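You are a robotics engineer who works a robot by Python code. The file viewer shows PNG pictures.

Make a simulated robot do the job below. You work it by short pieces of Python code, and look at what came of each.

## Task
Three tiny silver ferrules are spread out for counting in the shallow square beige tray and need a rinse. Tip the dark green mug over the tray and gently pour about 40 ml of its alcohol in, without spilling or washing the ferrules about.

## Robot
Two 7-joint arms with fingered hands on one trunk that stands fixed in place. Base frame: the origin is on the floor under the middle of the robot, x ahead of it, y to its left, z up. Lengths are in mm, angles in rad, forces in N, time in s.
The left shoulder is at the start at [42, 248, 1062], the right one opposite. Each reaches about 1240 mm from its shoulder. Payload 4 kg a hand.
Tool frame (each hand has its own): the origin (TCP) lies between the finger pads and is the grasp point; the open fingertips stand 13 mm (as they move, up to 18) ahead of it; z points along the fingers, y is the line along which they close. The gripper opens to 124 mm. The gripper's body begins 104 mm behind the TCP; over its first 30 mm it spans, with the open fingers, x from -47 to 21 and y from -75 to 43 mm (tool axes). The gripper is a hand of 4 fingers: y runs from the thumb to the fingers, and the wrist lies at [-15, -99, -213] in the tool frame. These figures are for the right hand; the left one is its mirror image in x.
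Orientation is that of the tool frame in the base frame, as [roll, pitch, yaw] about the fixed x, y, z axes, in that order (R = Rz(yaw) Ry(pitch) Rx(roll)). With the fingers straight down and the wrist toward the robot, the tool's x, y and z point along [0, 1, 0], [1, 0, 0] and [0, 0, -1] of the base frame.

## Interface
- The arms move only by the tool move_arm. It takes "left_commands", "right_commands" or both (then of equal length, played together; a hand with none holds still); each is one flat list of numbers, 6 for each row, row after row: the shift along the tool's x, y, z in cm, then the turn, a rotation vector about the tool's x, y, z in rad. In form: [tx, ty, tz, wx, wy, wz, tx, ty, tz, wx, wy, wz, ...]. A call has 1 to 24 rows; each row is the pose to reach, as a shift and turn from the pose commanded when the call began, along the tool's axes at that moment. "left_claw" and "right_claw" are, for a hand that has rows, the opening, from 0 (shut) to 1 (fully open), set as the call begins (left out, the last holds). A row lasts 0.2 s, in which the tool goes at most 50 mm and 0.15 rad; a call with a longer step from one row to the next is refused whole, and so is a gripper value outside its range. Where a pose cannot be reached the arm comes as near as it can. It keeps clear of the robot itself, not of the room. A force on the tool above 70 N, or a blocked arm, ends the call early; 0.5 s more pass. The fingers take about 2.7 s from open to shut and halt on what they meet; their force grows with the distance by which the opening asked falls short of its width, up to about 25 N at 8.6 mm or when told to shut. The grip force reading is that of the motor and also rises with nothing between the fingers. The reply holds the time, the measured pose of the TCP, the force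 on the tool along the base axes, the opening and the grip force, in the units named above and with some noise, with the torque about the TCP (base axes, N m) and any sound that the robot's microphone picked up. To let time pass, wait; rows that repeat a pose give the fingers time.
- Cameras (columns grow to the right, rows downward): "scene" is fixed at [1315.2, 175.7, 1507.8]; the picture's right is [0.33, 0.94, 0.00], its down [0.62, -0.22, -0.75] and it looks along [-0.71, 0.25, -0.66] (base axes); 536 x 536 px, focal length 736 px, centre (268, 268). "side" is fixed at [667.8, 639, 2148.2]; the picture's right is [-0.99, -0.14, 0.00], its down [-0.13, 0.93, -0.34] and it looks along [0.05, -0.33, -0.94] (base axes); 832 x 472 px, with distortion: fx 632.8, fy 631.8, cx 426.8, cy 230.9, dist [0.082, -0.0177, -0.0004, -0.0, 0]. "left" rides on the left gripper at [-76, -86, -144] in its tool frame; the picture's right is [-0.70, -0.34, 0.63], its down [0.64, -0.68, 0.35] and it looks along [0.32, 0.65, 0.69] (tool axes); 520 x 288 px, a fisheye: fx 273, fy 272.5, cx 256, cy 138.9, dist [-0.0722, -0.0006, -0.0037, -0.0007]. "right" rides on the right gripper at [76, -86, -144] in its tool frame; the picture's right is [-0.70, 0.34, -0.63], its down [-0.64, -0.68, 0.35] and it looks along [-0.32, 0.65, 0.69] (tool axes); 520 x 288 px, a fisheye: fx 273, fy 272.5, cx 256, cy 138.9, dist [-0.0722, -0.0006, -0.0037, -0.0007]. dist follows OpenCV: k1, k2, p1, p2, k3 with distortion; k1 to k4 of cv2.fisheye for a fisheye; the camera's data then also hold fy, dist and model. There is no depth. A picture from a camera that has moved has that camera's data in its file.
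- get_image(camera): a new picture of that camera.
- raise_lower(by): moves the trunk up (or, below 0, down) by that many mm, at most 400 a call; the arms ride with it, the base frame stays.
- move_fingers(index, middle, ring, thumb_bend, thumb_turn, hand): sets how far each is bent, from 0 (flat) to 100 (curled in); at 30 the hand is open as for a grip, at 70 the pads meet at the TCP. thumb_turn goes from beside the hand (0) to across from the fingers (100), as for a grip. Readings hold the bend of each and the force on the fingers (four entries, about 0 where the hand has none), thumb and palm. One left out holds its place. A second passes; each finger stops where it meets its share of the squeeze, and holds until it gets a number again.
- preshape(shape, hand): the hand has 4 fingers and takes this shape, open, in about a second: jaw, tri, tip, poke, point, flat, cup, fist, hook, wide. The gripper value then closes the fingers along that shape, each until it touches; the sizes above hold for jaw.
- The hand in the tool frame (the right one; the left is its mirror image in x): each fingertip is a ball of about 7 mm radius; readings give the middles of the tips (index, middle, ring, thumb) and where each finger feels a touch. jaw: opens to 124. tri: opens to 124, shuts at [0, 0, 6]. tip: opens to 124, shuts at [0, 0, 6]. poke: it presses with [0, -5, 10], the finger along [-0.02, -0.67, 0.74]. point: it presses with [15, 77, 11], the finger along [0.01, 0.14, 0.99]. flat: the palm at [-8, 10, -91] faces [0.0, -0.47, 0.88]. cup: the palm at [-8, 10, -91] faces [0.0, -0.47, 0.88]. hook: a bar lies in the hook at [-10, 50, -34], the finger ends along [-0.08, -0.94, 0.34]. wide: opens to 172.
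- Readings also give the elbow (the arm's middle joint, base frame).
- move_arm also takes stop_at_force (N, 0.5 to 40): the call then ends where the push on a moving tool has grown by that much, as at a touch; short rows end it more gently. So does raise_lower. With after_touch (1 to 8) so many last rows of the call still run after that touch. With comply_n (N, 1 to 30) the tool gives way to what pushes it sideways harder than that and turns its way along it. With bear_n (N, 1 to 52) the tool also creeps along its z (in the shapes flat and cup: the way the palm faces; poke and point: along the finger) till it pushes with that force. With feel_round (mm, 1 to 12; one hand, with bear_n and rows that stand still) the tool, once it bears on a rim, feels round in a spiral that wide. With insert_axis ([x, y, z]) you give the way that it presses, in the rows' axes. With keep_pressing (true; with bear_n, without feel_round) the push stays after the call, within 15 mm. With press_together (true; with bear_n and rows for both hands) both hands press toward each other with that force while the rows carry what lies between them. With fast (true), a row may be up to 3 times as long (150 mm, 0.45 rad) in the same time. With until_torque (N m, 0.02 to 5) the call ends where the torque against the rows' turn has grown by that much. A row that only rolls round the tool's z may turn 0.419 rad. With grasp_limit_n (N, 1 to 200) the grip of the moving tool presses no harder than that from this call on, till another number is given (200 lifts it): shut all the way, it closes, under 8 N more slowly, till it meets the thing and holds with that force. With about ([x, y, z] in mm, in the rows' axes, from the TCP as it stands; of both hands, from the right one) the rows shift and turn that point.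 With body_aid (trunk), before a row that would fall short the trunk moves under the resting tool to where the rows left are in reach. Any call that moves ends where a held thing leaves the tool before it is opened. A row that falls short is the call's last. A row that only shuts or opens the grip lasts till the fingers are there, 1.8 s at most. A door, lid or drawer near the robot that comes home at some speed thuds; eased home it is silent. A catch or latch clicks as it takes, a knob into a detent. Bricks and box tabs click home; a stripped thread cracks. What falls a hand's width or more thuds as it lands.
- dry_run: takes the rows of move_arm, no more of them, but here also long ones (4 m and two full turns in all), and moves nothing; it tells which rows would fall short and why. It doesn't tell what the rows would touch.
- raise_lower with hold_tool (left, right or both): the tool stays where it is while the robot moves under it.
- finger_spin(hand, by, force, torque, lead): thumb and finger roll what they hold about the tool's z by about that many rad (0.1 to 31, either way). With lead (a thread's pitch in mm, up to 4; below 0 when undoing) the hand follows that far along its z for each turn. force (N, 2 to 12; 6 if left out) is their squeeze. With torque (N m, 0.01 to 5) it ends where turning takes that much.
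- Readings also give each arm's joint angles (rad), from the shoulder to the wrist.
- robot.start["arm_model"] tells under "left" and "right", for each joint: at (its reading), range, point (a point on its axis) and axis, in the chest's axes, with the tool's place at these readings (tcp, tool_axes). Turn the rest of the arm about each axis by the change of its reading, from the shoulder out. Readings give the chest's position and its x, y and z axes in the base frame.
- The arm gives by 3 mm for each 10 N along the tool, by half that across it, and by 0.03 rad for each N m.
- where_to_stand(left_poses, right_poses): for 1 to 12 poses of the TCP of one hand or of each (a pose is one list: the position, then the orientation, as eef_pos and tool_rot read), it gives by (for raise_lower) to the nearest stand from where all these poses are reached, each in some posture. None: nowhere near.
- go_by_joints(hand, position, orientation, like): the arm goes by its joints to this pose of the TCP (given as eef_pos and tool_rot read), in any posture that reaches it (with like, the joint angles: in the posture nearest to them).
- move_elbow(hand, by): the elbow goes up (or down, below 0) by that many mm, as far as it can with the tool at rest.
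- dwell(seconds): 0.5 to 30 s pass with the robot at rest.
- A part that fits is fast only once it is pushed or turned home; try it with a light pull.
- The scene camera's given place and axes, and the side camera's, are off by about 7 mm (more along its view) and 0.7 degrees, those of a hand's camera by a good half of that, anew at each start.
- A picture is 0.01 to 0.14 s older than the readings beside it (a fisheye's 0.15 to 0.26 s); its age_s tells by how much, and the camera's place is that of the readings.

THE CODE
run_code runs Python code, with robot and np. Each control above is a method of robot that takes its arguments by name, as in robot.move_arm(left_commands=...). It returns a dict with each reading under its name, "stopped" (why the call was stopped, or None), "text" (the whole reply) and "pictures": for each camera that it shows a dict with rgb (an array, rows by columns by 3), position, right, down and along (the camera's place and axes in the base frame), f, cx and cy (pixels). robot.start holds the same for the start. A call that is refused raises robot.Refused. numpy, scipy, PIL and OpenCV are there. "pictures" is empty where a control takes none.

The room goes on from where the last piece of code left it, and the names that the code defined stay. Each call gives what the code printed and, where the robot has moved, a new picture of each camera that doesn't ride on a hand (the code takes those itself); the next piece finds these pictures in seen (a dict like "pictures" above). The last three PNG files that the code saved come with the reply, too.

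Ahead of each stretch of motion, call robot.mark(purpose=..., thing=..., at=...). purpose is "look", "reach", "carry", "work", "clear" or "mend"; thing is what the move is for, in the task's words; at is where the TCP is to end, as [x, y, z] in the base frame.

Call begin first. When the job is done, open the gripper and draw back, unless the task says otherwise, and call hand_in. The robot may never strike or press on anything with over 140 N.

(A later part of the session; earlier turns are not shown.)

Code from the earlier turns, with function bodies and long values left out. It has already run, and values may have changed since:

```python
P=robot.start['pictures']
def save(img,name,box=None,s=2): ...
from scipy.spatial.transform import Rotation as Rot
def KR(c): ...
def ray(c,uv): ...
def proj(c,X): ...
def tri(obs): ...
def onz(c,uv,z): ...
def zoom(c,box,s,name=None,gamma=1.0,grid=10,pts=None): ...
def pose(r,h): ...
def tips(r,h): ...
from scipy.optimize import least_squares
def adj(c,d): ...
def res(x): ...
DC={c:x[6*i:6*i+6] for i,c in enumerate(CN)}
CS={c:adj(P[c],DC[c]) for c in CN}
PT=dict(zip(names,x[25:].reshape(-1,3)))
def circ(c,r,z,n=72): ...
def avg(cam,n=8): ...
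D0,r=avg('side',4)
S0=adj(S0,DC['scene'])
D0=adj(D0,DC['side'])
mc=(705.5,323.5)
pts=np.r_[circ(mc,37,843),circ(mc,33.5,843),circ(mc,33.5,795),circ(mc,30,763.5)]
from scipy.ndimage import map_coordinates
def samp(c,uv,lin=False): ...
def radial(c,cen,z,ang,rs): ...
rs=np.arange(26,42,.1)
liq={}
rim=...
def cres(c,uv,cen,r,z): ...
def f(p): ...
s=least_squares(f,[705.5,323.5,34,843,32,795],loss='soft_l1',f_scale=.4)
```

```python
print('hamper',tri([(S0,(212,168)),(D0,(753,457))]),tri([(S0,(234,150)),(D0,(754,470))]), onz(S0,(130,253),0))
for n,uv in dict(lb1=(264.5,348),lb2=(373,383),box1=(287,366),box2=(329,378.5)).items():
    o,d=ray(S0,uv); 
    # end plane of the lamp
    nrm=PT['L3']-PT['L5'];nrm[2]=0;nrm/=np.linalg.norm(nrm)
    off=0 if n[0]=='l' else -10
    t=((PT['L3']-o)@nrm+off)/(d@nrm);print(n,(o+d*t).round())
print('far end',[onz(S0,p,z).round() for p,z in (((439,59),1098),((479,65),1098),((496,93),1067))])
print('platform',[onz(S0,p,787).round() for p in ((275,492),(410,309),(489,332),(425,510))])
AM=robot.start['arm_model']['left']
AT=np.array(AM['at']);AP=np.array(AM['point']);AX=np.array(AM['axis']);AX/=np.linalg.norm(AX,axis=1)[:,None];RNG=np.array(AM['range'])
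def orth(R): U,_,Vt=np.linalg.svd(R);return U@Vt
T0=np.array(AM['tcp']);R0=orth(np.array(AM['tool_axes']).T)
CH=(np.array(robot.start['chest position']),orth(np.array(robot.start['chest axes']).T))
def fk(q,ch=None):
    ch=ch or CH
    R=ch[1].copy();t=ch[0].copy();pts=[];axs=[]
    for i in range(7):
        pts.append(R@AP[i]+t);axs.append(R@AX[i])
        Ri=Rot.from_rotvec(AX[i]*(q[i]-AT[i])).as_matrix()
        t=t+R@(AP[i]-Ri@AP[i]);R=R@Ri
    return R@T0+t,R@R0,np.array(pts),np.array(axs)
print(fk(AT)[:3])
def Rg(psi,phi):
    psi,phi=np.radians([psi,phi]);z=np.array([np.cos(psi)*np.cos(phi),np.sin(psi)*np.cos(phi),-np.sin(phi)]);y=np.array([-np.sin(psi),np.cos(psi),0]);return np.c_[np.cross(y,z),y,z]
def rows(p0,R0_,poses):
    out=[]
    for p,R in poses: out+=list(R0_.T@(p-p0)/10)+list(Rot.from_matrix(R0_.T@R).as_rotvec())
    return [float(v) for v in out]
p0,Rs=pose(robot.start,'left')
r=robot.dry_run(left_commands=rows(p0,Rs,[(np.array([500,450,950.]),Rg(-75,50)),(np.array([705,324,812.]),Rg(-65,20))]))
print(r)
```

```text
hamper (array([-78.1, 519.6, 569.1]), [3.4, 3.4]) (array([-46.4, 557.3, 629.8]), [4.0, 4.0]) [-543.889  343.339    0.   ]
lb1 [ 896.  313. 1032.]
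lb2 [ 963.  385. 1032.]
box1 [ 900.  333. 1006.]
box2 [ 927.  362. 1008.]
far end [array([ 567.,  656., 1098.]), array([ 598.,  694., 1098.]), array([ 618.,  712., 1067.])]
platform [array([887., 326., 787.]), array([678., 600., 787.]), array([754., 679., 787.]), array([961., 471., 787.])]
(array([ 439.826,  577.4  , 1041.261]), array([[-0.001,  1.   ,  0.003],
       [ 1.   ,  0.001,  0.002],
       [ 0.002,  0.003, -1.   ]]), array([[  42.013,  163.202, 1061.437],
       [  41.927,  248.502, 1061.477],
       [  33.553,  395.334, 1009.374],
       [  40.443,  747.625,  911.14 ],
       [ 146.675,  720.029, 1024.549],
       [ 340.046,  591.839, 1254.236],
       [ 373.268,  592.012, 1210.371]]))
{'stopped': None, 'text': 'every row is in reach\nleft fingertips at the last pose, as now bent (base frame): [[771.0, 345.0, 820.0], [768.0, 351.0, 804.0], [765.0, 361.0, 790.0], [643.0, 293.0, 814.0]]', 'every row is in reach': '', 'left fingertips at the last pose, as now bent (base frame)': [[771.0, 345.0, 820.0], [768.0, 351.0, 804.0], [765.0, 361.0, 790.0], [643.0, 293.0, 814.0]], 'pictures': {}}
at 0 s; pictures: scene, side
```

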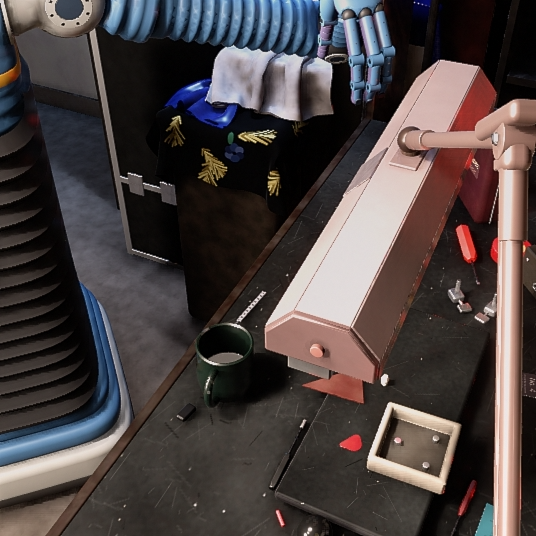

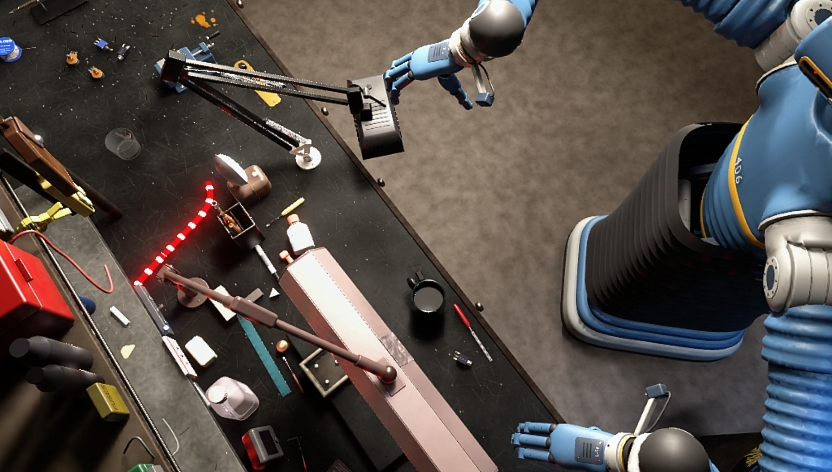

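```python
def ik(p,R,q,ch=None,n=60,qref=None,ez=None):
    q=q.copy()
    for it in range(n):
        pp,RR,pts,axs=fk(q,ch)
        e=np.r_[(p-pp)/400,Rot.from_matrix(R@RR.T).as_rotvec()]
        J=np.r_[np.cross(axs,pp-pts).T/400,axs.T]
        if ez is not None:
            Je=np.cross(axs,pts[3]-pts)[:,2]/400;Je[3:]=0;J=np.r_[J,[Je]];e=np.r_[e,(ez-pts[3][2])/400]
        dq=J.T@np.linalg.solve(J@J.T+1e-4*np.eye(len(e)),e)
        m=np.abs(dq).max()
        if m>.2:dq*=.2/m
        q=np.clip(q+dq,RNG[:,0],RNG[:,1])
        if np.abs(e).max()<1e-4:break
    return q,np.abs(e).max()
U=np.array([*(PT['L5']-PT['L3'])[:2],0]);U/=np.linalg.norm(U);V=np.array([U[1],-U[0],0]);Z=np.array([0,0,1.])
print(U,V)
def boxd(X,o,ax,lo,hi):
    q=(X-o)@np.array(ax).T;d=np.maximum(np.array(lo)-q,q-np.array(hi));return np.linalg.norm(np.maximum(d,0),axis=1)+np.minimum(d.max(1),0)
Lo=np.array([896,313,0.])
TC=np.array([889.6,493.2,0]);TU=np.array([-.743,.670,0]);TU/=np.linalg.norm(TU);TV=np.array([TU[1],-TU[0],0])
e1=np.array([-.708,.706,0]);e2=np.array([.706,.708,0])
pu=np.array([678-887,600-326,0.]);pu/=np.linalg.norm(pu);pv=np.array([pu[1],-pu[0],0])
def obst(X):
    return dict(lamp=np.minimum(boxd(X,Lo,[U,V,Z],[-12,-2,1030],[490,104,1103]),boxd(X,Lo,[U,V,Z],[5,15,1005],[480,75,1035])),
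      bench=boxd(X,np.array([709,210,0.]),[e1,e2,Z],[-900,0,600],[800,700,775]),
      plat=boxd(X,np.array([887,326,0.]),[pu,pv,Z],[0,0,700],[345,150,790]),
      tray=np.min([boxd(X,TC,[TU,TV,Z],lo,hi) for lo,hi in (([-44,-44,780],[44,-36,810]),([-44,36,780],[44,44,810]),([-44,-44,780],[-36,44,810]),([36,-44,780],[44,44,810]))],0))
def seg(a,b,r0,r1,n=6): return np.c_[np.linspace(a,b,n),np.linspace(r0,r1,n)]
def handsph(w=71):
    h=w/2+7;S=[]
    for x,xk in ((-8,-10),(9,12),(25,33)):
        S+=[seg([x,h,10],[xk,h+22,-35],8,10,4),seg([xk,h+22,-35],[xk,30,-85],10,12,4)]
    S+=[seg([0,-h,8],[-3,-h+2,-45],8,11,4),seg([-3,-h+2,-45],[0,-25,-100],14,22,4)]
    S+=[seg([x,20,-95],[15+(x-13)*.6,-40,-150],20,24,4) for x in(-3,13,29)]
    S+=[seg([15,-45,-160],[15,-99,-213],36,47,4),seg([0,-65,-175],[-80,-95,-158],8,10,4),np.array([[-80,-93,-153,24]])]
    return np.concatenate(S)
def clear(p,R,q=None,w=71,ch=None):
    S=handsph(w);X=p+S[:,:3]@R.T;rr=S[:,3]
    out={k:round(float((v-rr).min())) for k,v in obst(X).items()}
    if q is not None:
        pts=fk(q,ch)[2];A=seg(pts[5],pts[4],48,62,8);A=np.r_[A,seg(pts[4],pts[3],62,65,3)]
        o=obst(A[:,:3]);out['fl']=round(float((o['lamp']-A[:,3]).min()));out['fb']=round(float((o['bench']-A[:,3]).min()))
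    return out
def Rz(a): return Rot.from_euler('z',a,degrees=True).as_matrix()
def dirv(a): return np.array([np.cos(np.radians(a)),np.sin(np.radians(a)),0])
RIM=np.array([705.1,324.3,843.]);RO=35.7
def pourpose(pg,Rgr,d0,delta,theta,lip,rl=RO-1.8):
    # mug's rim point that faced yaw d0 on the bench is put at lip, facing yaw delta, tipped by theta
    M=Rot.from_rotvec(np.cross(Z,dirv(delta))*np.radians(theta)).as_matrix()@Rz(delta-d0)
    L0=RIM+rl*dirv(d0)
    return lip+M@(pg-L0),M@Rgr,M
def track(poses,q,ez=None):
    qs=[]
    for p,R in poses:
        q,e=ik(p,R,q,ez=ez);qs.append(q)
    return np.array(qs),e
def lerp(a,b,n):
    rv=Rot.from_matrix(b[1]@a[1].T).as_rotvec()
    return [(a[0]+(b[0]-a[0])*t,Rot.from_rotvec(rv*t).as_matrix()@a[1]) for t in np.linspace(0,1,n+1)[1:]]
for psi,phi,al in ((-60,20,45),(-70,25,40),(-55,20,50),(-70,25,30)):
    Rgr=Rg(psi,phi);pg=np.array([705,324,812.])-3*dirv(psi)
    pre=(pg-80*Rgr[:,2],Rgr)
    qs,e=track(lerp((p0,Rs),pre,15)+lerp(pre,(pg,Rgr),3),AT)
    print('GRASP',psi,phi,al,qs[-1].round(2),fk(qs[-1])[2][3].round(),clear(pg,Rgr,qs[-1]))
    for delta in (-100,-80,-60,-42):
        q=qs[-1];prev=(pg,Rgr)
        for th in (0,58,73):
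            pz=pourpose(pg,Rgr,psi-al,delta,th,np.array([890,495,890 if th==0 else 835.]))[:2]
            q2,e=track(lerp(prev,pz,10),q);q=q2[-1];prev=pz
            if th: print('  ',delta,th,q.round(2),fk(q)[2][3].round(),fk(q)[2][5].round(),clear(*pz,q),round(e,3))
```

```text
[-0.73   0.683  0.   ] [0.683 0.73  0.   ]
GRASP -60 20 45 [ 0.22  0.53  0.14  2.13  0.85 -0.9   1.18] [109. 517. 620.] {'lamp': 162, 'bench': 2, 'plat': 66, 'tray': 119, 'fl': 170, 'fb': -23}
   -100 58 [ 0.63  0.8  -0.12  1.67  0.6  -0.72  0.56] [243. 617. 752.] [682. 567. 944.] {'lamp': 14, 'bench': 34, 'plat': 19, 'tray': -1, 'fl': 13, 'fb': -63} 0.0
   -100 73 [ 0.64  0.81 -0.17  1.72  0.43 -0.71  0.48] [243. 620. 757.] [677. 538. 949.] {'lamp': 9, 'bench': 42, 'plat': 27, 'tray': 7, 'fl': 8, 'fb': -58} 0.0
   -80 58 [ 0.62  0.71 -0.13  1.79  0.06 -0.98  0.97] [252. 585. 723.] [670. 492. 944.] {'lamp': 22, 'bench': 34, 'plat': 19, 'tray': -1, 'fl': 25, 'fb': -58} 0.0
   -80 73 [ 0.66  0.75 -0.24  1.81 -0.06 -1.02  0.87] [262. 596. 741.] [675. 463. 949.] {'lamp': 19, 'bench': 42, 'plat': 27, 'tray': 7, 'fl': 32, 'fb': -63} 0.0
   -60 58 [ 0.66  0.54 -0.14  1.81 -0.34 -1.28  1.1 ] [289. 514. 687.] [684. 417. 944.] {'lamp': 33, 'bench': 34, 'plat': 19, 'tray': -1, 'fl': 56, 'fb': -67} 0.0
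   -60 73 [ 0.71  0.59 -0.25  1.79 -0.41 -1.34  0.95] [305. 529. 709.] [699. 391. 949.] {'lamp': 25, 'bench': 42, 'plat': 27, 'tray': 7, 'fl': 60, 'fb': -66} 0.0
   -42 58 [ 0.71  0.33 -0.08  1.76 -0.73 -1.45  1.11] [333. 412. 661.] [718. 357. 944.] {'lamp': 39, 'bench': 34, 'plat': 19, 'tray': 2, 'fl': 73, 'fb': -49} 0.0
   -42 73 [ 0.76  0.36 -0.18  1.71 -0.78 -1.51  0.93] [350. 428. 682.] [740. 337. 949.] {'lamp': 30, 'bench': 42, 'plat': 27, 'tray': 8, 'fl': 70, 'fb': -56} 0.0
GRASP -70 25 40 [ 0.27  0.72  0.05  2.06  1.09 -0.87  1.06] [124. 592. 678.] {'lamp': 131, 'bench': 2, 'plat': 60, 'tray': 115, 'fl': 130, 'fb': -41}
   -100 58 [ 0.71  0.87 -0.24  1.67  0.59 -0.8   0.59] [251. 640. 789.] [692. 558. 965.] {'lamp': -7, 'bench': 36, 'plat': 21, 'tray': 1, 'fl': -8, 'fb': -42} 0.0
   -100 73 [ 0.72  0.88 -0.29  1.73  0.39 -0.81  0.53] [253. 641. 792.] [686. 524. 968.] {'lamp': -10, 'bench': 45, 'plat': 30, 'tray': 10, 'fl': -11, 'fb': -42} 0.0
   -80 58 [ 0.71  0.82 -0.28  1.77  0.14 -1.08  1.  ] [263. 621. 772.] [682. 486. 965.] {'lamp': 3, 'bench': 36, 'plat': 21, 'tray': 1, 'fl': 5, 'fb': -42} 0.0
   -80 73 [ 0.77  0.83 -0.39  1.79  0.01 -1.14  0.89] [277. 624. 787.] [688. 452. 968.] {'lamp': 4, 'bench': 45, 'plat': 30, 'tray': 10, 'fl': 19, 'fb': -48} 0.0
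   -60 58 [ 0.75  0.69 -0.31  1.79 -0.19 -1.41  1.16] [300. 571. 743.] [698. 416. 965.] {'lamp': 16, 'bench': 36, 'plat': 21, 'tray': 1, 'fl': 37, 'fb': -67} 0.0
   -60 73 [ 0.83  0.71 -0.44  1.76 -0.27 -1.48  1.  ] [321. 575. 766.] [715. 386. 968.] {'lamp': 11, 'bench': 45, 'plat': 30, 'tray': 10, 'fl': 44, 'fb': -49} 0.0
   -42 58 [ 0.8   0.52 -0.29  1.73 -0.5  -1.66  1.19] [343. 499. 717.] [732. 360. 965.] {'lamp': 21, 'bench': 36, 'plat': 21, 'tray': 2, 'fl': 52, 'fb': -56} 0.0
   -42 73 [ 0.87  0.54 -0.41  1.67 -0.55 -1.72  1.01] [366. 505. 744.] [757. 337. 968.] {'lamp': 14, 'bench': 45, 'plat': 30, 'tray': 10, 'fl': 50, 'fb': -65} 0.0
GRASP -55 20 50 [ 0.22  0.48  0.15  2.17  0.71 -0.93  1.26] [106. 493. 605.] {'lamp': 166, 'bench': 2, 'plat': 70, 'tray': 122, 'fl': 186, 'fb': -7}
   -100 58 [ 0.59  0.76 -0.09  1.7   0.47 -0.66  0.64] [236. 606. 735.] [674. 558. 928.] {'lamp': 31, 'bench': 33, 'plat': 18, 'tray': -2, 'fl': 29, 'fb': -63} 0.0
   -100 73 [ 0.6   0.78 -0.13  1.74  0.32 -0.64  0.56] [235. 610. 739.] [670. 534. 931.] {'lamp': 28, 'bench': 40, 'plat': 25, 'tray': 5, 'fl': 27, 'fb': -63} 0.0
   -80 58 [ 0.59  0.66 -0.1   1.8  -0.07 -0.95  1.03] [248. 566. 703.] [666. 481. 928.] {'lamp': 39, 'bench': 33, 'plat': 18, 'tray': -2, 'fl': 44, 'fb': -78} 0.0
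   -80 73 [ 0.62  0.7  -0.2   1.81 -0.18 -0.97  0.92] [255. 580. 720.] [670. 456. 931.] {'lamp': 34, 'bench': 40, 'plat': 25, 'tray': 5, 'fl': 51, 'fb': -64} 0.0
   -60 58 [ 0.63  0.49 -0.11  1.81 -0.47 -1.24  1.13] [287. 490. 669.] [684. 405. 928.] {'lamp': 45, 'bench': 33, 'plat': 18, 'tray': -2, 'fl': 73, 'fb': -68} 0.0
   -60 73 [ 0.68  0.54 -0.22  1.8  -0.53 -1.28  0.98] [299. 509. 690.] [696. 383. 931.] {'lamp': 39, 'bench': 40, 'plat': 25, 'tray': 5, 'fl': 77, 'fb': -64} 0.0
   -42 58 [ 0.69  0.27 -0.06  1.74 -0.86 -1.39  1.14] [331. 386. 650.] [722. 346. 928.] {'lamp': 52, 'bench': 33, 'plat': 18, 'tray': 1, 'fl': 87, 'fb': -52} 0.0
   -42 73 [ 0.74  0.31 -0.15  1.7  -0.9  -1.44  0.96] [345. 404. 667.] [740. 329. 931.] {'lamp': 44, 'bench': 40, 'plat': 25, 'tray': 6, 'fl': 84, 'fb': -48} 0.0
GRASP -70 25 30 [ 0.27  0.72  0.05  2.06  1.09 -0.87  1.06] [124. 592. 678.] {'lamp': 131, 'bench': 2, 'plat': 60, 'tray': 115, 'fl': 130, 'fb': -41}
   -100 58 [ 0.81  0.9  -0.31  1.6   0.8  -0.91  0.41] [272. 648. 818.] [714. 573. 994.] {'lamp': -36, 'bench': 41, 'plat': 26, 'tray': 7, 'fl': -37, 'fb': -22} 0.0
   -100 73 [ 0.83  0.91 -0.37  1.68  0.59 -0.93  0.39] [275. 650. 824.] [ 706.  531. 1001.] {'lamp': -43, 'bench': 50, 'plat': 35, 'tray': 16, 'fl': -44, 'fb': -16} 0.0
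   -80 58 [ 0.79  0.87 -0.35  1.72  0.38 -1.12  0.87] [275. 639. 806.] [698. 508. 994.] {'lamp': -33, 'bench': 41, 'plat': 26, 'tray': 7, 'fl': -34, 'fb': -34} 0.0
   -80 73 [ 0.87  0.87 -0.46  1.74  0.23 -1.21  0.77] [293. 637. 820.] [ 705.  466. 1001.] {'lamp': -27, 'bench': 50, 'plat': 35, 'tray': 16, 'fl': -14, 'fb': -20} 0.0
   -60 58 [ 0.81  0.76 -0.35  1.76  0.05 -1.44  1.09] [305. 598. 777.] [705. 441. 994.] {'lamp': -12, 'bench': 41, 'plat': 26, 'tray': 6, 'fl': 2, 'fb': -54} 0.0
   -60 73 [ 0.91  0.76 -0.49  1.73 -0.05 -1.54  0.94] [332. 594. 801.] [ 726.  404. 1001.] {'lamp': -16, 'bench': 50, 'plat': 35, 'tray': 15, 'fl': 8, 'fb': -39} 0.0
   -42 58 [ 0.84  0.6  -0.31  1.73 -0.25 -1.69  1.15] [345. 531. 745.] [731. 387. 994.] {'lamp': -1, 'bench': 41, 'plat': 26, 'tray': 6, 'fl': 19, 'fb': -60} 0.0
   -42 73 [ 0.94  0.61 -0.45  1.65 -0.31 -1.79  0.98] [374. 531. 776.] [ 762.  358. 1001.] {'lamp': -11, 'bench': 50, 'plat': 35, 'tray': 15, 'fl': 16, 'fb': -56} 0.0
at 0 s; pictures: none, as the robot has not moved
```

```python
from scipy.interpolate import CubicSpline
PSI,PHI=-58,20
Rgr=Rg(PSI,PHI);pg=np.array([705.1,324.3,816.])-3*dirv(PSI)
look=(pg-125*dirv(PSI)+np.array([0,0,62.]),Rg(PSI-1,30))
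def ease(n): t=np.linspace(0,1,n+1)[1:];return .35*t+.65*(3*t*t-2*t**3)
def bez(ps,Ra,Rb,ts):
    rv=Rot.from_matrix(Rb@Ra.T).as_rotvec();out=[]
    for t in ts:
        Q=np.array(ps,float)
        while len(Q)>1:Q=Q[:-1]*(1-t)+Q[1:]*t
        out.append((Q[0],Rot.from_rotvec(rv*t).as_matrix()@Ra))
    return out
path1=bez([p0,p0+np.array([0,-90,-50]),look[0]+np.array([-70,30,45]),look[0]],Rs,look[1],ease(14))
q=AT
for p,R in path1+lerp(look,(pg,Rgr),4):
    q,e=ik(p,R,q,ez=900);print(p.round(),q.round(2),clear(p,R,q,124))
print(clear(p0,Rs,AT,124))
print(robot.dry_run(left_commands=rows(p0,Rs,path1))['text'])
```

```text
[ 444.  571. 1031.] [ 0.    1.2   0.89  2.27  1.42 -1.76  0.44] {'lamp': 21, 'bench': 237, 'plat': 275, 'tray': 378, 'fl': 197, 'fb': 99}
[ 446.  559. 1023.] [-0.06  1.2   0.92  2.28  1.44 -1.7   0.5 ] {'lamp': 27, 'bench': 229, 'plat': 268, 'tray': 370, 'fl': 193, 'fb': 106}
[ 451.  544. 1012.] [-0.13  1.2   0.95  2.3   1.45 -1.63  0.58] {'lamp': 32, 'bench': 218, 'plat': 258, 'tray': 359, 'fl': 187, 'fb': 115}
[ 461.  528. 1000.] [-0.2   1.19  0.96  2.32  1.45 -1.54  0.66] {'lamp': 34, 'bench': 205, 'plat': 244, 'tray': 344, 'fl': 177, 'fb': 124}
[475. 512. 986.] [-0.26  1.19  0.95  2.33  1.43 -1.44  0.74] {'lamp': 37, 'bench': 189, 'plat': 227, 'tray': 324, 'fl': 164, 'fb': 132}
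[493. 497. 971.] [-0.3   1.18  0.92  2.33  1.41 -1.33  0.83] {'lamp': 43, 'bench': 173, 'plat': 209, 'tray': 301, 'fl': 148, 'fb': 131}
[514. 484. 955.] [-0.32  1.19  0.87  2.32  1.37 -1.21  0.92] {'lamp': 49, 'bench': 156, 'plat': 189, 'tray': 275, 'fl': 133, 'fb': 127}
[537. 473. 940.] [-0.33  1.19  0.8   2.31  1.33 -1.09  1.01] {'lamp': 53, 'bench': 139, 'plat': 169, 'tray': 247, 'fl': 120, 'fb': 121}
[561. 462. 925.] [-0.32  1.2   0.71  2.29  1.28 -0.98  1.11] {'lamp': 54, 'bench': 122, 'plat': 148, 'tray': 219, 'fl': 108, 'fb': 115}
[583. 454. 911.] [-0.3   1.21  0.62  2.27  1.22 -0.87  1.21] {'lamp': 58, 'bench': 107, 'plat': 129, 'tray': 193, 'fl': 98, 'fb': 107}
[602. 447. 900.] [-0.27  1.22  0.53  2.25  1.16 -0.78  1.31] {'lamp': 64, 'bench': 93, 'plat': 111, 'tray': 171, 'fl': 91, 'fb': 100}
[618. 441. 890.] [-0.24  1.22  0.46  2.23  1.1  -0.7   1.41] {'lamp': 71, 'bench': 82, 'plat': 95, 'tray': 153, 'fl': 89, 'fb': 94}
[630. 436. 883.] [-0.21  1.23  0.39  2.22  1.04 -0.65  1.5 ] {'lamp': 75, 'bench': 74, 'plat': 84, 'tray': 140, 'fl': 92, 'fb': 87}
[637. 433. 878.] [-0.19  1.24  0.35  2.21  1.   -0.61  1.56] {'lamp': 79, 'bench': 68, 'plat': 76, 'tray': 132, 'fl': 95, 'fb': 83}
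[654. 406. 862.] [-0.07  1.25  0.15  2.2   0.85 -0.55  1.72] {'lamp': 99, 'bench': 53, 'plat': 62, 'tray': 115, 'fl': 113, 'fb': 73}
[670. 380. 847.] [ 0.09  1.26 -0.06  2.19  0.67 -0.5   1.91] {'lamp': 119, 'bench': 37, 'plat': 51, 'tray': 98, 'fl': 133, 'fb': 63}
[687. 353. 832.] [ 0.27  1.27 -0.31  2.17  0.47 -0.47  2.13] {'lamp': 140, 'bench': 22, 'plat': 43, 'tray': 91, 'fl': 153, 'fb': 54}
[704. 327. 816.] [ 0.46  1.26 -0.56  2.15  0.24 -0.45  2.37] {'lamp': 160, 'bench': 6, 'plat': 41, 'tray': 95, 'fl': 171, 'fb': 46}
{'lamp': 16, 'bench': 243, 'plat': 280, 'tray': 383, 'fl': 206, 'fb': 107}
every row is in reach
left fingertips at the last pose, as now bent (base frame): [[701.0, 460.0, 885.0], [696.0, 467.0, 870.0], [691.0, 479.0, 858.0], [579.0, 395.0, 880.0]]
at 0 s; pictures: scene, side
```

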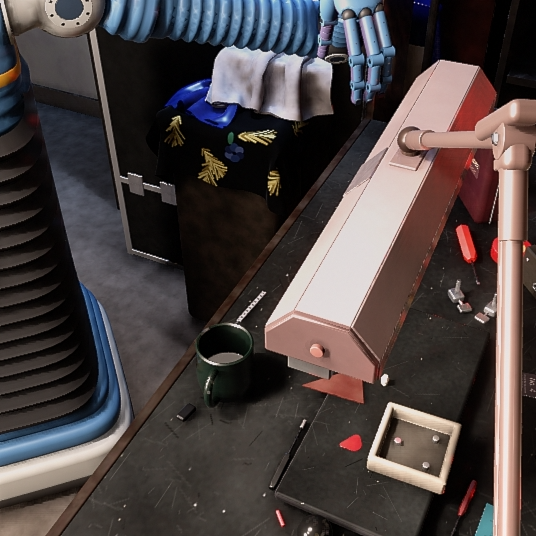

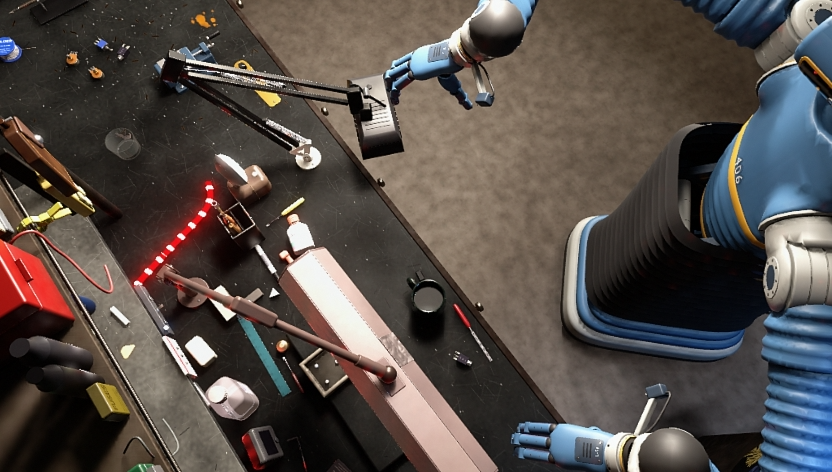

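```python
look=(pg-98*dirv(PSI)+np.array([0,0,68.]),Rg(PSI-1,34))
path1=bez([p0,p0+np.array([0,-95,-50]),look[0]+np.array([-80,35,45]),look[0]],Rs,look[1],ease(14))
q=AT;cl=[]
for p,R in path1:
    q,e=ik(p,R,q,ez=900);cl.append(clear(p,R,q,124)['lamp'])
print(cl)
CMD=[p0.copy(),Rs.copy()]
LOG=[]
def go(poses,**kw):
    r=robot.move_arm(left_commands=rows(CMD[0],CMD[1],poses),**kw)
    if r['stopped'] is None: CMD[0],CMD[1]=poses[-1][0].copy(),poses[-1][1].copy()
    else: CMD[0],CMD[1]=pose(r,'left')
    LOG.append(r);show(r);return r
def show(r):
    p,R=pose(r,'left')
    print('t',r['t'],'stopped',r['stopped'],'pos',p,'err',(p-CMD[0]).round(1),np.degrees(Rot.from_matrix(R@CMD[1].T).as_rotvec()).round(2))
    for k in r:
        if k.startswith('left_') and k not in('left_eef_pos',) or 'chest' in k or 'sound' in k or 'trunk' in k: print(' ',k,r[k])
assert min(cl)>=18
robot.mark(purpose='reach',thing='dark green mug',at=[float(v) for v in pg.round()])
r=go(path1)
print(r['text'][:300])
L1=adj(robot.get_image(camera='left')['pictures']['left'],DC['left'])
pts=np.r_[circ(RIM,33.9,843),circ(RIM,33,791.2,36)]
zoom(L1,(0,0,520,288),3,'a.png',gamma=.6,grid=20,pts=proj(L1,pts))
```

```text
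[21, 28, 34, 37, 40, 45, 52, 56, 57, 59, 64, 69, 74, 76]
t 4.0 stopped None pos [650.6 409.5 886.3] err [-1.  -0.5  2.3] [ 0.14  0.03 -0.14]
  left_tool_rot [3.14, 0.975, 2.108]
  left_ft_force [0.6, 0.4, 0.1]
  left_torque [-0.01, -0.03, 0.03]
  left_width 123.8
  left_gripper_force 0.1
  left_shape jaw
  left_bend [30.0, 30.0, 30.0, 30.0, 98.0]
  left_finger forces [0.0, 0.0, 0.0, 0.0, 0.0, 0.0]
  left_fingertips [[-8.1, 69.7, 4.6], [9.0, 69.3, 5.8], [25.7, 70.6, 0.2], [-0.2, -68.5, 0.7]]
  left_joint angles [0.195, 0.848, 0.269, 2.232, 0.965, -1.103, 1.29]
  left_elbow [92.7, 644.6, 727.9]
  trunk travel left (down, up) [-225.0, 253.0]
  chest position [6.5, 1.9, 1065.8]
  chest axes [[0.9875, -0.0004, -0.1574], [0.0, 1.0, -0.0024], [0.1574, 0.0024, 0.9875]]
t: 4.0
left_eef_pos: [650.6, 409.5, 886.3]
left_tool_rot: [3.14, 0.975, 2.108]
left_ft_force: [0.6, 0.4, 0.1]
left_torque: [-0.01, -0.03, 0.03]
left_width: 123.8
left_gripper_force: 0.1
left_shape: jaw
left_bend: [30.0, 30.0, 30.0, 30.0, 98.0]
left_finger forces: [0.0, 0.0, 0.0, 0.0, 0.0, 0.0]
left_
at 4 s; pictures: scene, side, a.png
```

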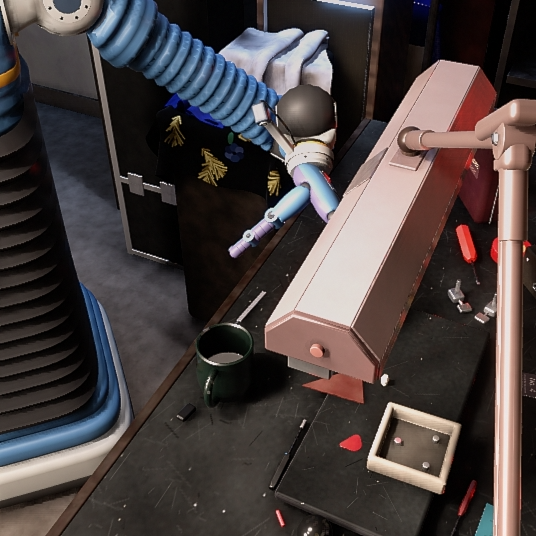

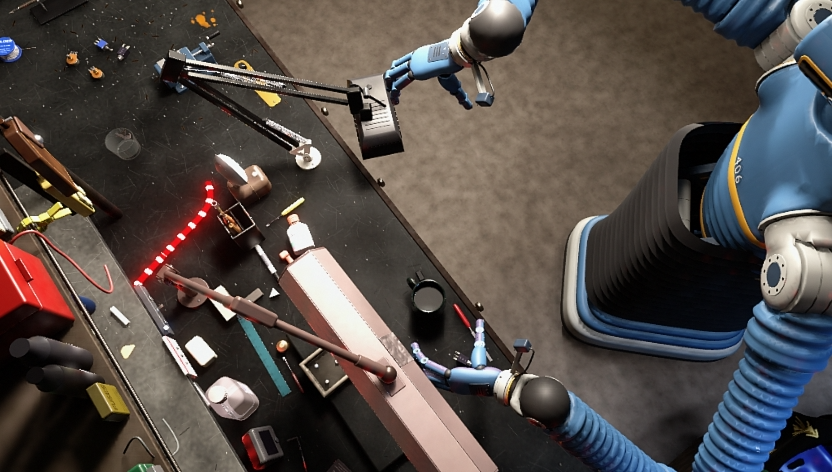

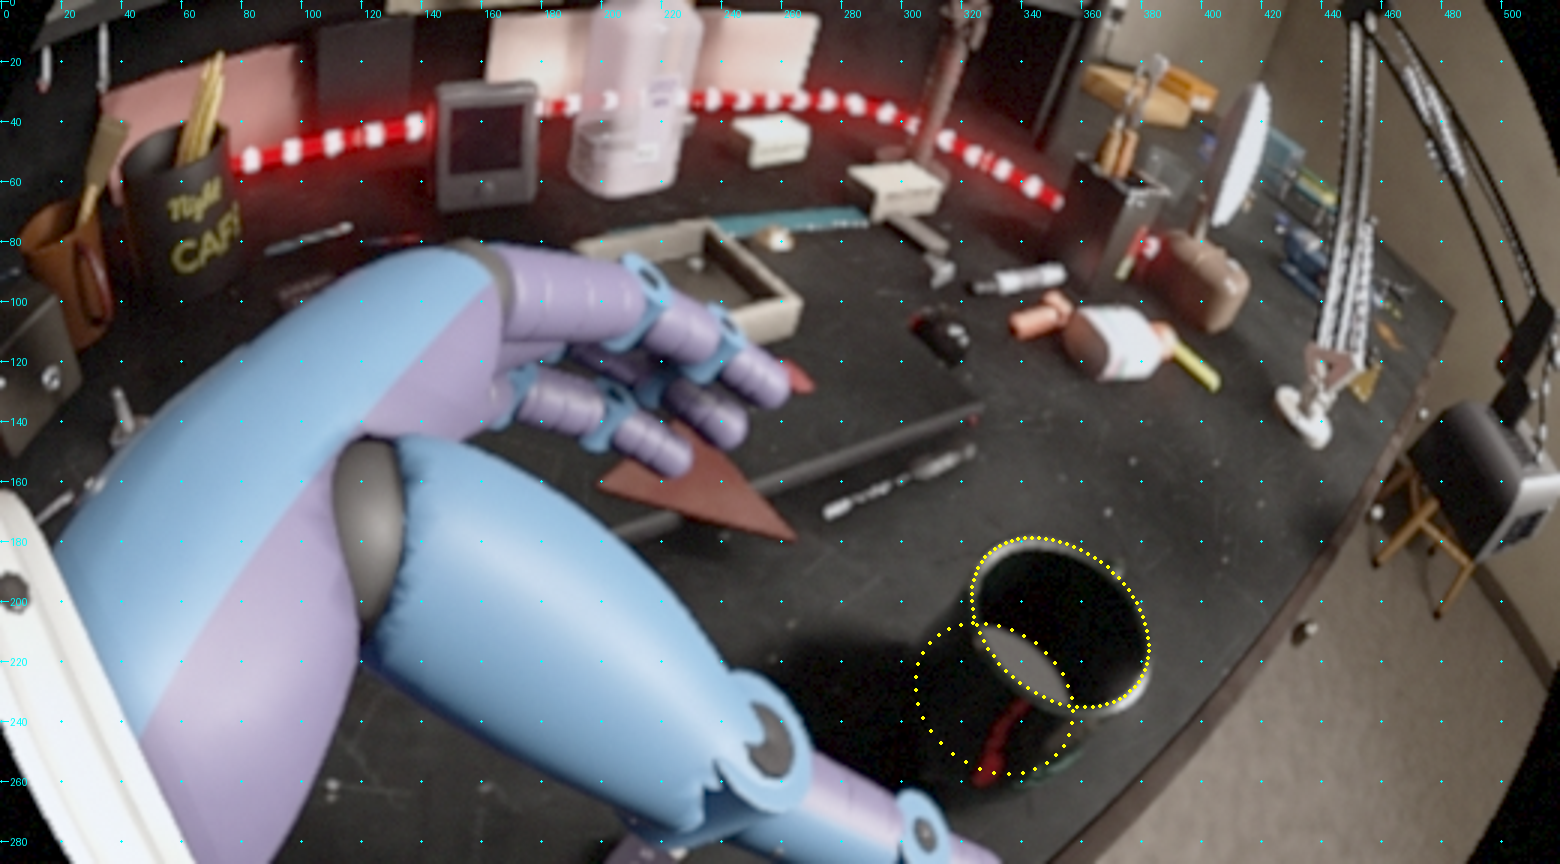

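```python
qs,e=track(path1,AT);print('pred',qs[-1].round(2),fk(qs[-1])[2][3].round())
qn=np.array(r['left_joint angles']);CH=(np.array(r['chest position']),orth(np.array(r['chest axes']).T))
print(fk(qn)[0],fk(qn)[2][[3,4,5]],clear(*fk(qn)[:2],qn,124))
CH0=CH
def sim(dz,ez,delta=-52,al=47):
    global CH
    CH=(CH0[0]+[0,0,dz],CH0[1]);q=qn.copy()
    for k in np.linspace(0,1,8):
        CH=(CH0[0]+[0,0,dz*k],CH0[1]);q,e=ik(*look,q)
    if ez:
        for z in np.linspace(fk(q)[2][3][2],ez,8): q,e=ik(*look,q,ez=z)
    print('dz',dz,'ez',ez,q.round(2),fk(q)[2][3].round())
    prev=look
    for nm,pz in [('grasp',(pg,Rgr)),('lift',(pg+[0,0,55],Rgr))]+[(th,pourpose(pg,Rgr,PSI-al,delta,th,np.array([890,495,890 if th==0 else 836.]))[:2]) for th in (0,58,73)]:
        q2,e=track(lerp(prev,pz,10),q);q=q2[-1];prev=pz
        c=clear(*pz,q);print('   ',nm,q.round(2),fk(q)[2][3].round(),c['fl'],c['fb'],c['lamp'],round(e,3))
    CH=CH0
sim(0,900);sim(0,960);sim(200,None);sim(240,None);sim(150,930)
zoom(L1,(290,165,400,275),10,'a.png',gamma=.45,grid=10,pts=proj(L1,pts))
```

```text
pred [ 0.19  0.86  0.26  2.22  0.96 -1.08  1.29] [ 88. 649. 730.]
[647.16  406.655 892.137] [[ 90.62  643.24  727.3  ]
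 [225.985 619.316 804.84 ]
 [466.629 514.142 998.773]] {'lamp': 74, 'bench': 83, 'plat': 95, 'tray': 134, 'fl': 100, 'fb': -3}
dz 0 ez 900 [ 0.01  1.25  0.17  2.22  0.95 -0.72  1.6 ] [ 55. 742. 900.]
    grasp [ 0.21  0.91 -0.1   2.14  0.67 -0.63  1.67] [ 96. 655. 742.] 174 -20 160 0.0
    lift [ 0.28  0.95 -0.08  2.18  0.71 -0.71  1.7 ] [115. 667. 763.] 143 -17 117 0.0
    0 [ 0.56  0.54 -0.05  1.86 -0.21 -1.19  2.05] [251. 512. 666.] 73 -64 7 0.0
    58 [ 0.78  0.73 -0.45  1.79 -0.35 -1.5   1.42] [301. 581. 758.] 70 -58 37 0.0
    73 [ 0.86  0.74 -0.56  1.76 -0.4  -1.56  1.23] [323. 583. 780.] 72 -55 31 0.0
dz 0 ez 960 [-0.07  1.37  0.18  2.22  0.9  -0.62  1.73] [ 55. 758. 960.]
    grasp [ 0.23  1.   -0.17  2.14  0.6  -0.57  1.81] [100. 680. 779.] 174 -20 160 0.0
    lift [ 0.3   1.04 -0.16  2.18  0.66 -0.64  1.83] [116. 694. 804.] 143 1 117 0.0
    0 [ 0.57  0.62 -0.12  1.86 -0.19 -1.2   2.14] [246. 546. 687.] 73 -63 7 0.0
    58 [ 0.82  0.78 -0.52  1.79 -0.31 -1.52  1.48] [302. 600. 780.] 70 -52 37 0.0
    73 [ 0.9   0.78 -0.63  1.76 -0.36 -1.58  1.28] [324. 598. 801.] 72 -39 31 0.0
dz 200 ez None [-0.01  0.68  0.18  2.07  0.88 -0.8   1.04] [ 12. 579. 861.]
    grasp [ 0.06  0.49  0.03  1.9   0.9  -0.53  0.95] [ 37. 493. 803.] 174 32 160 0.0
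    lift [ 0.09  0.49  0.08  1.98  0.85 -0.64  1.03] [ 48. 493. 803.] 143 66 117 0.0
    0 [ 0.51 -0.11  0.51  1.67 -0.34 -0.63  1.41] [254. 207. 788.] 73 38 7 0.0
    58 [ 0.52 -0.02  0.28  1.62 -0.92 -0.81  1.05] [262. 248. 790.] 70 45 37 0.0
    73 [ 0.54  0.01  0.21  1.59 -1.04 -0.86  0.93] [270. 261. 794.] 72 48 31 0.0
dz 240 ez None [-0.03  0.66  0.16  2.02  0.88 -0.73  0.99] [  2. 569. 894.]
    grasp [ 0.05  0.49 -0.    1.84  0.96 -0.46  0.88] [ 32. 493. 843.] 174 40 160 0.0
    lift [ 0.07  0.48  0.05  1.93  0.89 -0.57  0.97] [ 39. 489. 841.] 143 78 117 0.0
    0 [ 0.52 -0.16  0.58  1.61 -0.31 -0.54  1.32] [257. 182. 832.] 73 56 7 0.0
    58 [ 0.55 -0.14  0.43  1.56 -1.01 -0.65  1.02] [270. 190. 837.] 70 68 37 0.0
    73 [ 0.56 -0.12  0.36  1.53 -1.17 -0.69  0.93] [276. 198. 839.] 72 70 31 0.0
dz 150 ez 930 [-0.04  1.    0.07  2.12  0.82 -0.64  1.4 ] [ 24. 685. 930.]
    grasp [ 0.09  0.72 -0.1   1.98  0.7  -0.45  1.37] [ 53. 586. 817.] 174 27 160 0.0
    lift [ 0.12  0.74 -0.06  2.05  0.71 -0.55  1.42] [ 64. 595. 825.] 143 52 117 0.0
    0 [ 0.45  0.13  0.26  1.73 -0.38 -0.82  1.75] [227. 324. 731.] 73 7 7 0.0
    58 [ 0.52  0.32 -0.05  1.67 -0.72 -1.13  1.25] [253. 407. 763.] 70 5 37 0.0
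    73 [ 0.56  0.35 -0.14  1.64 -0.8  -1.2   1.09] [270. 420. 777.] 72 5 31 0.0
at 4 s; pictures: a.png
```

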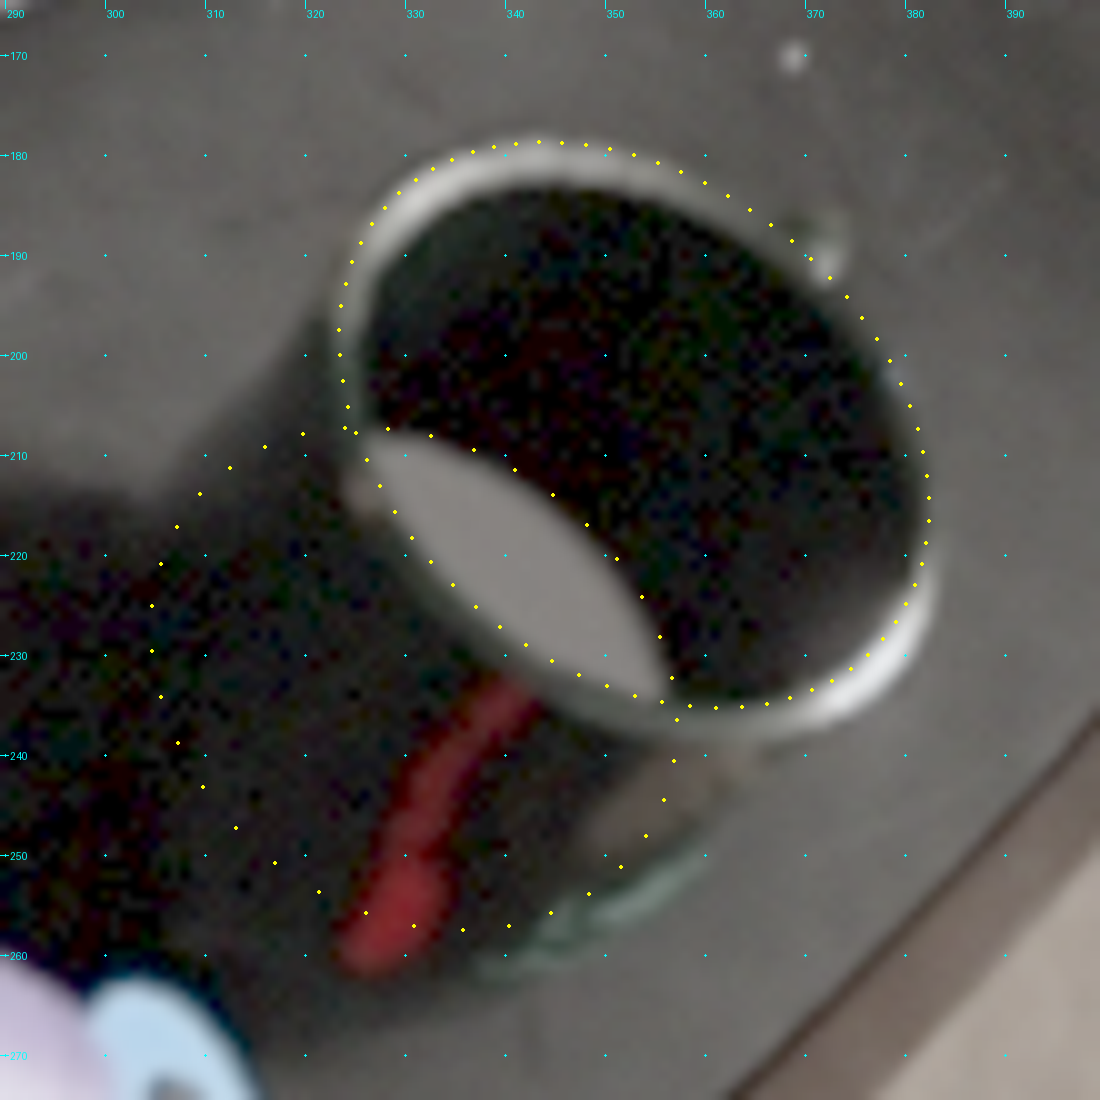

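```python
print('black head corners',tri([(CS['side'],(403.5,151.5)),(CS['right'],(168,192))]),tri([(CS['side'],(363.5,158.5)),(CS['right'],(178,137))]))
print('joint',tri([(CS['side'],(366,112)),(CS['right'],(238,153))]),'knob',tri([(CS['side'],(369.5,88)),(CS['right'],(266,181))]))
zoom(P['side'],(330,50,440,170),9,'a.png',gamma=.6)
```

```text
black head corners (array([807.6,   1.8, 848.8]), [0.7, 0.7]) (array([891.3,  38.4, 859.1]), [0.8, 0.8])
joint (array([893.1, -38.9, 930.1]), [0.6, 0.6]) knob (array([ 899. , -110.1,  914. ]), [0.8, 0.8])
at 4 s; pictures: a.png
```

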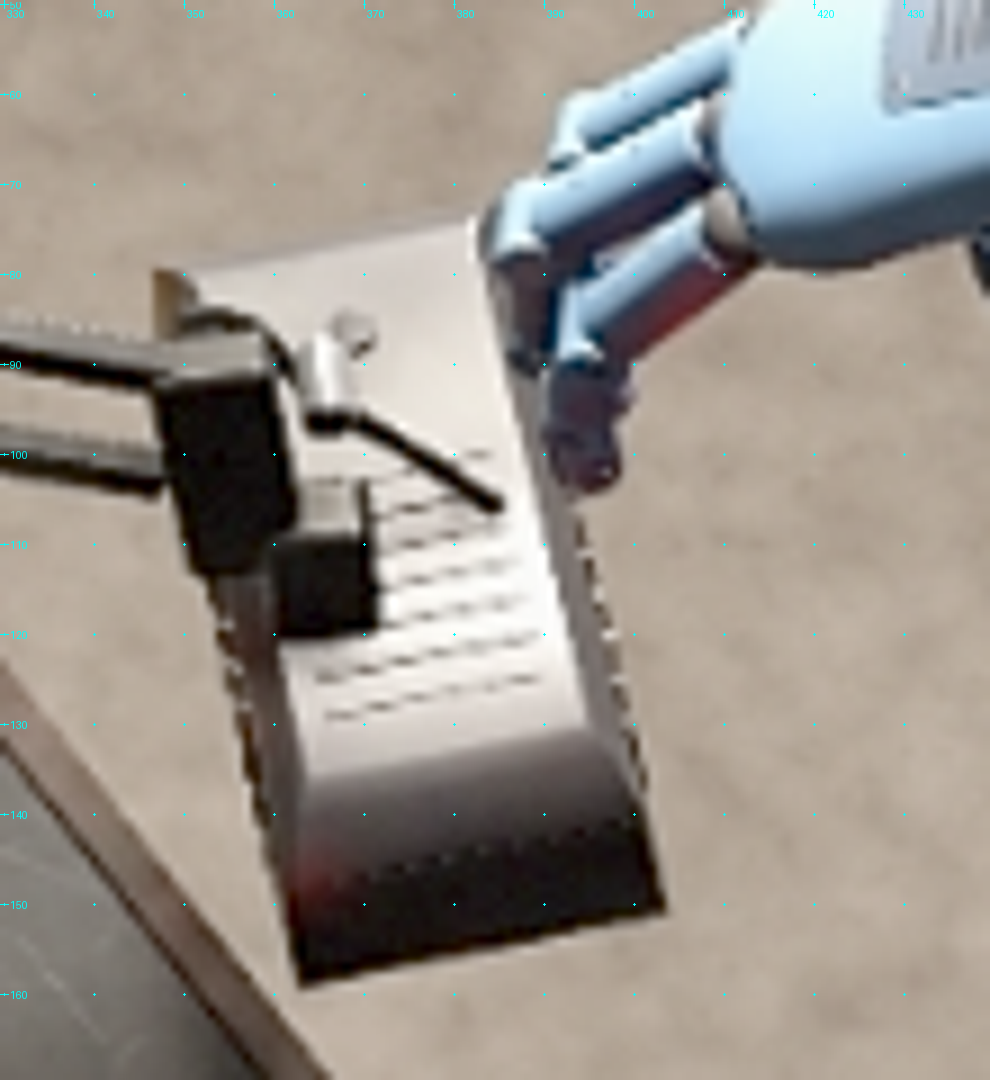

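```python
robot.mark(purpose='reach',thing='dark green mug',at=[float(v) for v in pg.round()])
r=robot.raise_lower(by=220,hold_tool='left');LOG.append(r);show(r)
print(r['right_eef_pos'])
qn=np.array(r['left_joint angles']);CH=(np.array(r['chest position']),orth(np.array(r['chest axes']).T));CH0=CH
sim(0,None)
L2=adj(robot.get_image(camera='left')['pictures']['left'],DC['left'])
zoom(L2,(290,165,400,275),8,'a.png',gamma=.45,grid=10,pts=proj(L2,pts))
```

```text
t 7.8 stopped None pos [651.6 410.  883.2] err [ 0.   0.  -0.8] [ 0.14  0.03 -0.14]
  left_tool_rot [3.14, 0.975, 2.108]
  left_ft_force [0.8, 0.1, -0.3]
  left_torque [0.01, -0.01, -0.03]
  left_width 123.8
  left_gripper_force 0.0
  left_shape jaw
  left_bend [30.0, 30.0, 30.0, 30.0, 98.0]
  left_finger forces [0.0, 0.1, 0.0, 0.1, 0.0, 0.1]
  left_fingertips [[-8.1, 69.7, 4.6], [9.0, 69.3, 5.8], [25.7, 70.6, 0.2], [-0.2, -68.5, 0.7]]
  left_joint angles [-0.101, 0.66, 0.126, 1.993, 0.862, -0.773, 1.014]
  left_elbow [1.9, 569.2, 880.4]
  trunk travel left (down, up) [-445.0, 33.0]
  chest position [-24.0, 1.2, 1286.9]
  chest axes [[1.0, 0.0, -0.0071], [0.0, 1.0, -0.002], [0.0071, 0.002, 1.0]]
[745.2, 4.9, 1306.7]
dz 0 ez None [-0.1   0.66  0.12  1.98  0.87 -0.76  1.  ] [  6. 570. 880.]
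    grasp [-0.03  0.49 -0.02  1.8   0.95 -0.49  0.89] [ 33. 489. 828.] 174 37 160 0.0
    lift [-0.01  0.48  0.03  1.89  0.88 -0.6   0.98] [ 42. 488. 828.] 143 74 117 0.0
    0 [ 0.42 -0.14  0.57  1.56 -0.36 -0.54  1.37] [251. 193. 829.] 73 55 7 0.0
    58 [ 0.44 -0.1   0.39  1.5  -1.03 -0.69  1.06] [263. 210. 833.] 70 66 37 0.0
    73 [ 0.45 -0.07  0.32  1.46 -1.17 -0.74  0.96] [269. 219. 836.] 72 68 31 0.0
at 8 s; pictures: scene, side, a.png
```

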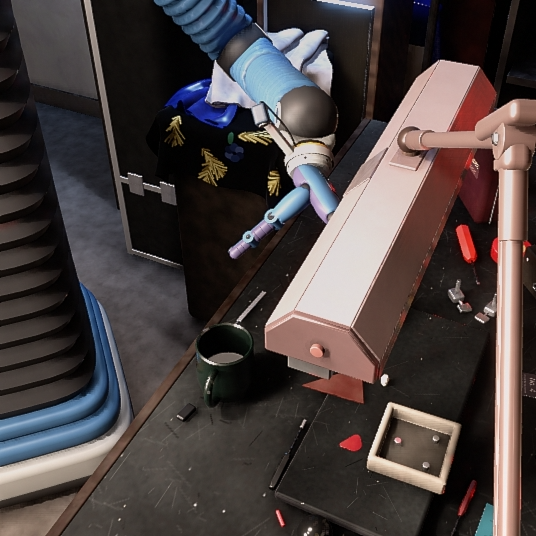

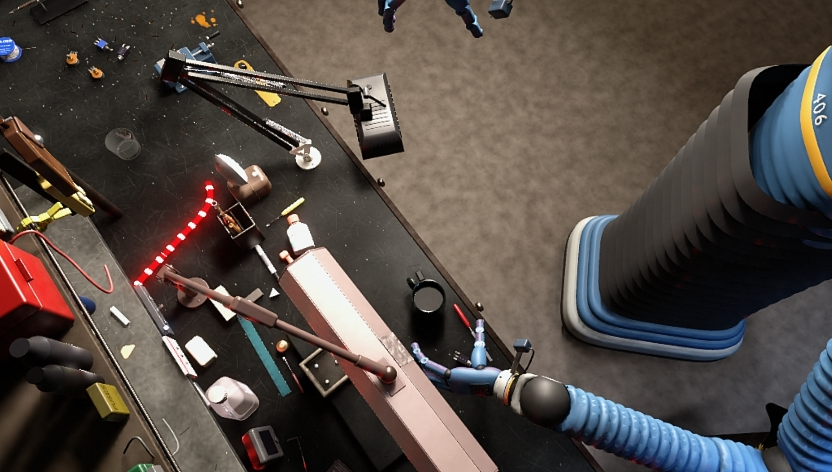

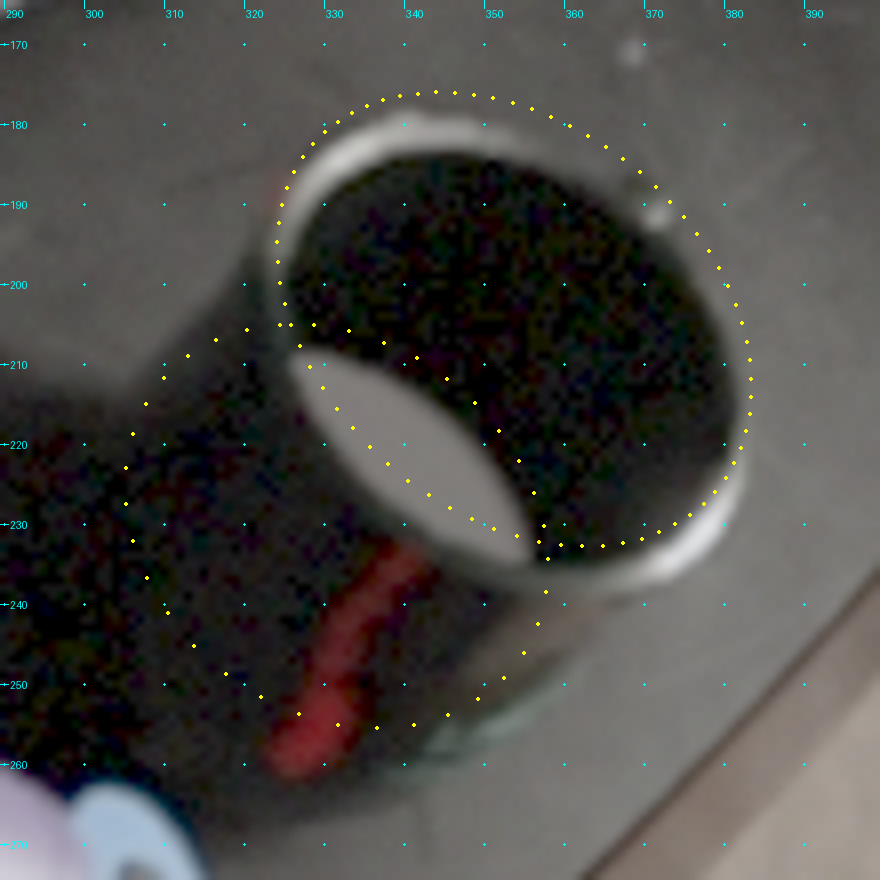

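```python
print(L1['position'],L2['position'])
for i in range(3):
    c=robot.get_image(camera='left')['pictures']['left'];print(c['position'],c['along'],c['age_s'])
nm=['s1','s2','s3','s4','s5','s6','s7','heart','tri2','tri1','pick','C','D','F3']
print({n:proj(L2,PT[n])[0].round(1).tolist() for n in nm})
zoom(L2,(185,60,420,200),7,'a.png',gamma=.6,grid=10,pts=proj(L2,[PT[n] for n in nm]))
```

```text
[ 543.66   434.488 1026.702] [ 543.163  434.276 1023.598]
[ 538.2  432.  1027.6] [ 0.76  -0.007 -0.649] 0.23
[ 538.2  432.  1027.6] [ 0.76  -0.007 -0.649] 0.23
[ 538.2  432.  1027.6] [ 0.76  -0.007 -0.649] 0.23
{'s1': [370.2, 168.0], 's2': [354.8, 155.9], 's3': [370.2, 189.1], 's4': [406.9, 189.4], 's5': [409.0, 184.0], 's6': [328.2, 149.5], 's7': [378.5, 150.8], 'heart': [261.2, 122.1], 'tri2': [266.8, 177.7], 'tri1': [228.5, 134.7], 'pick': [278.7, 166.3], 'C': [236.4, 72.2], 'D': [265.2, 96.7], 'F3': [232.4, 85.0]}
at 8 s; pictures: a.png
```

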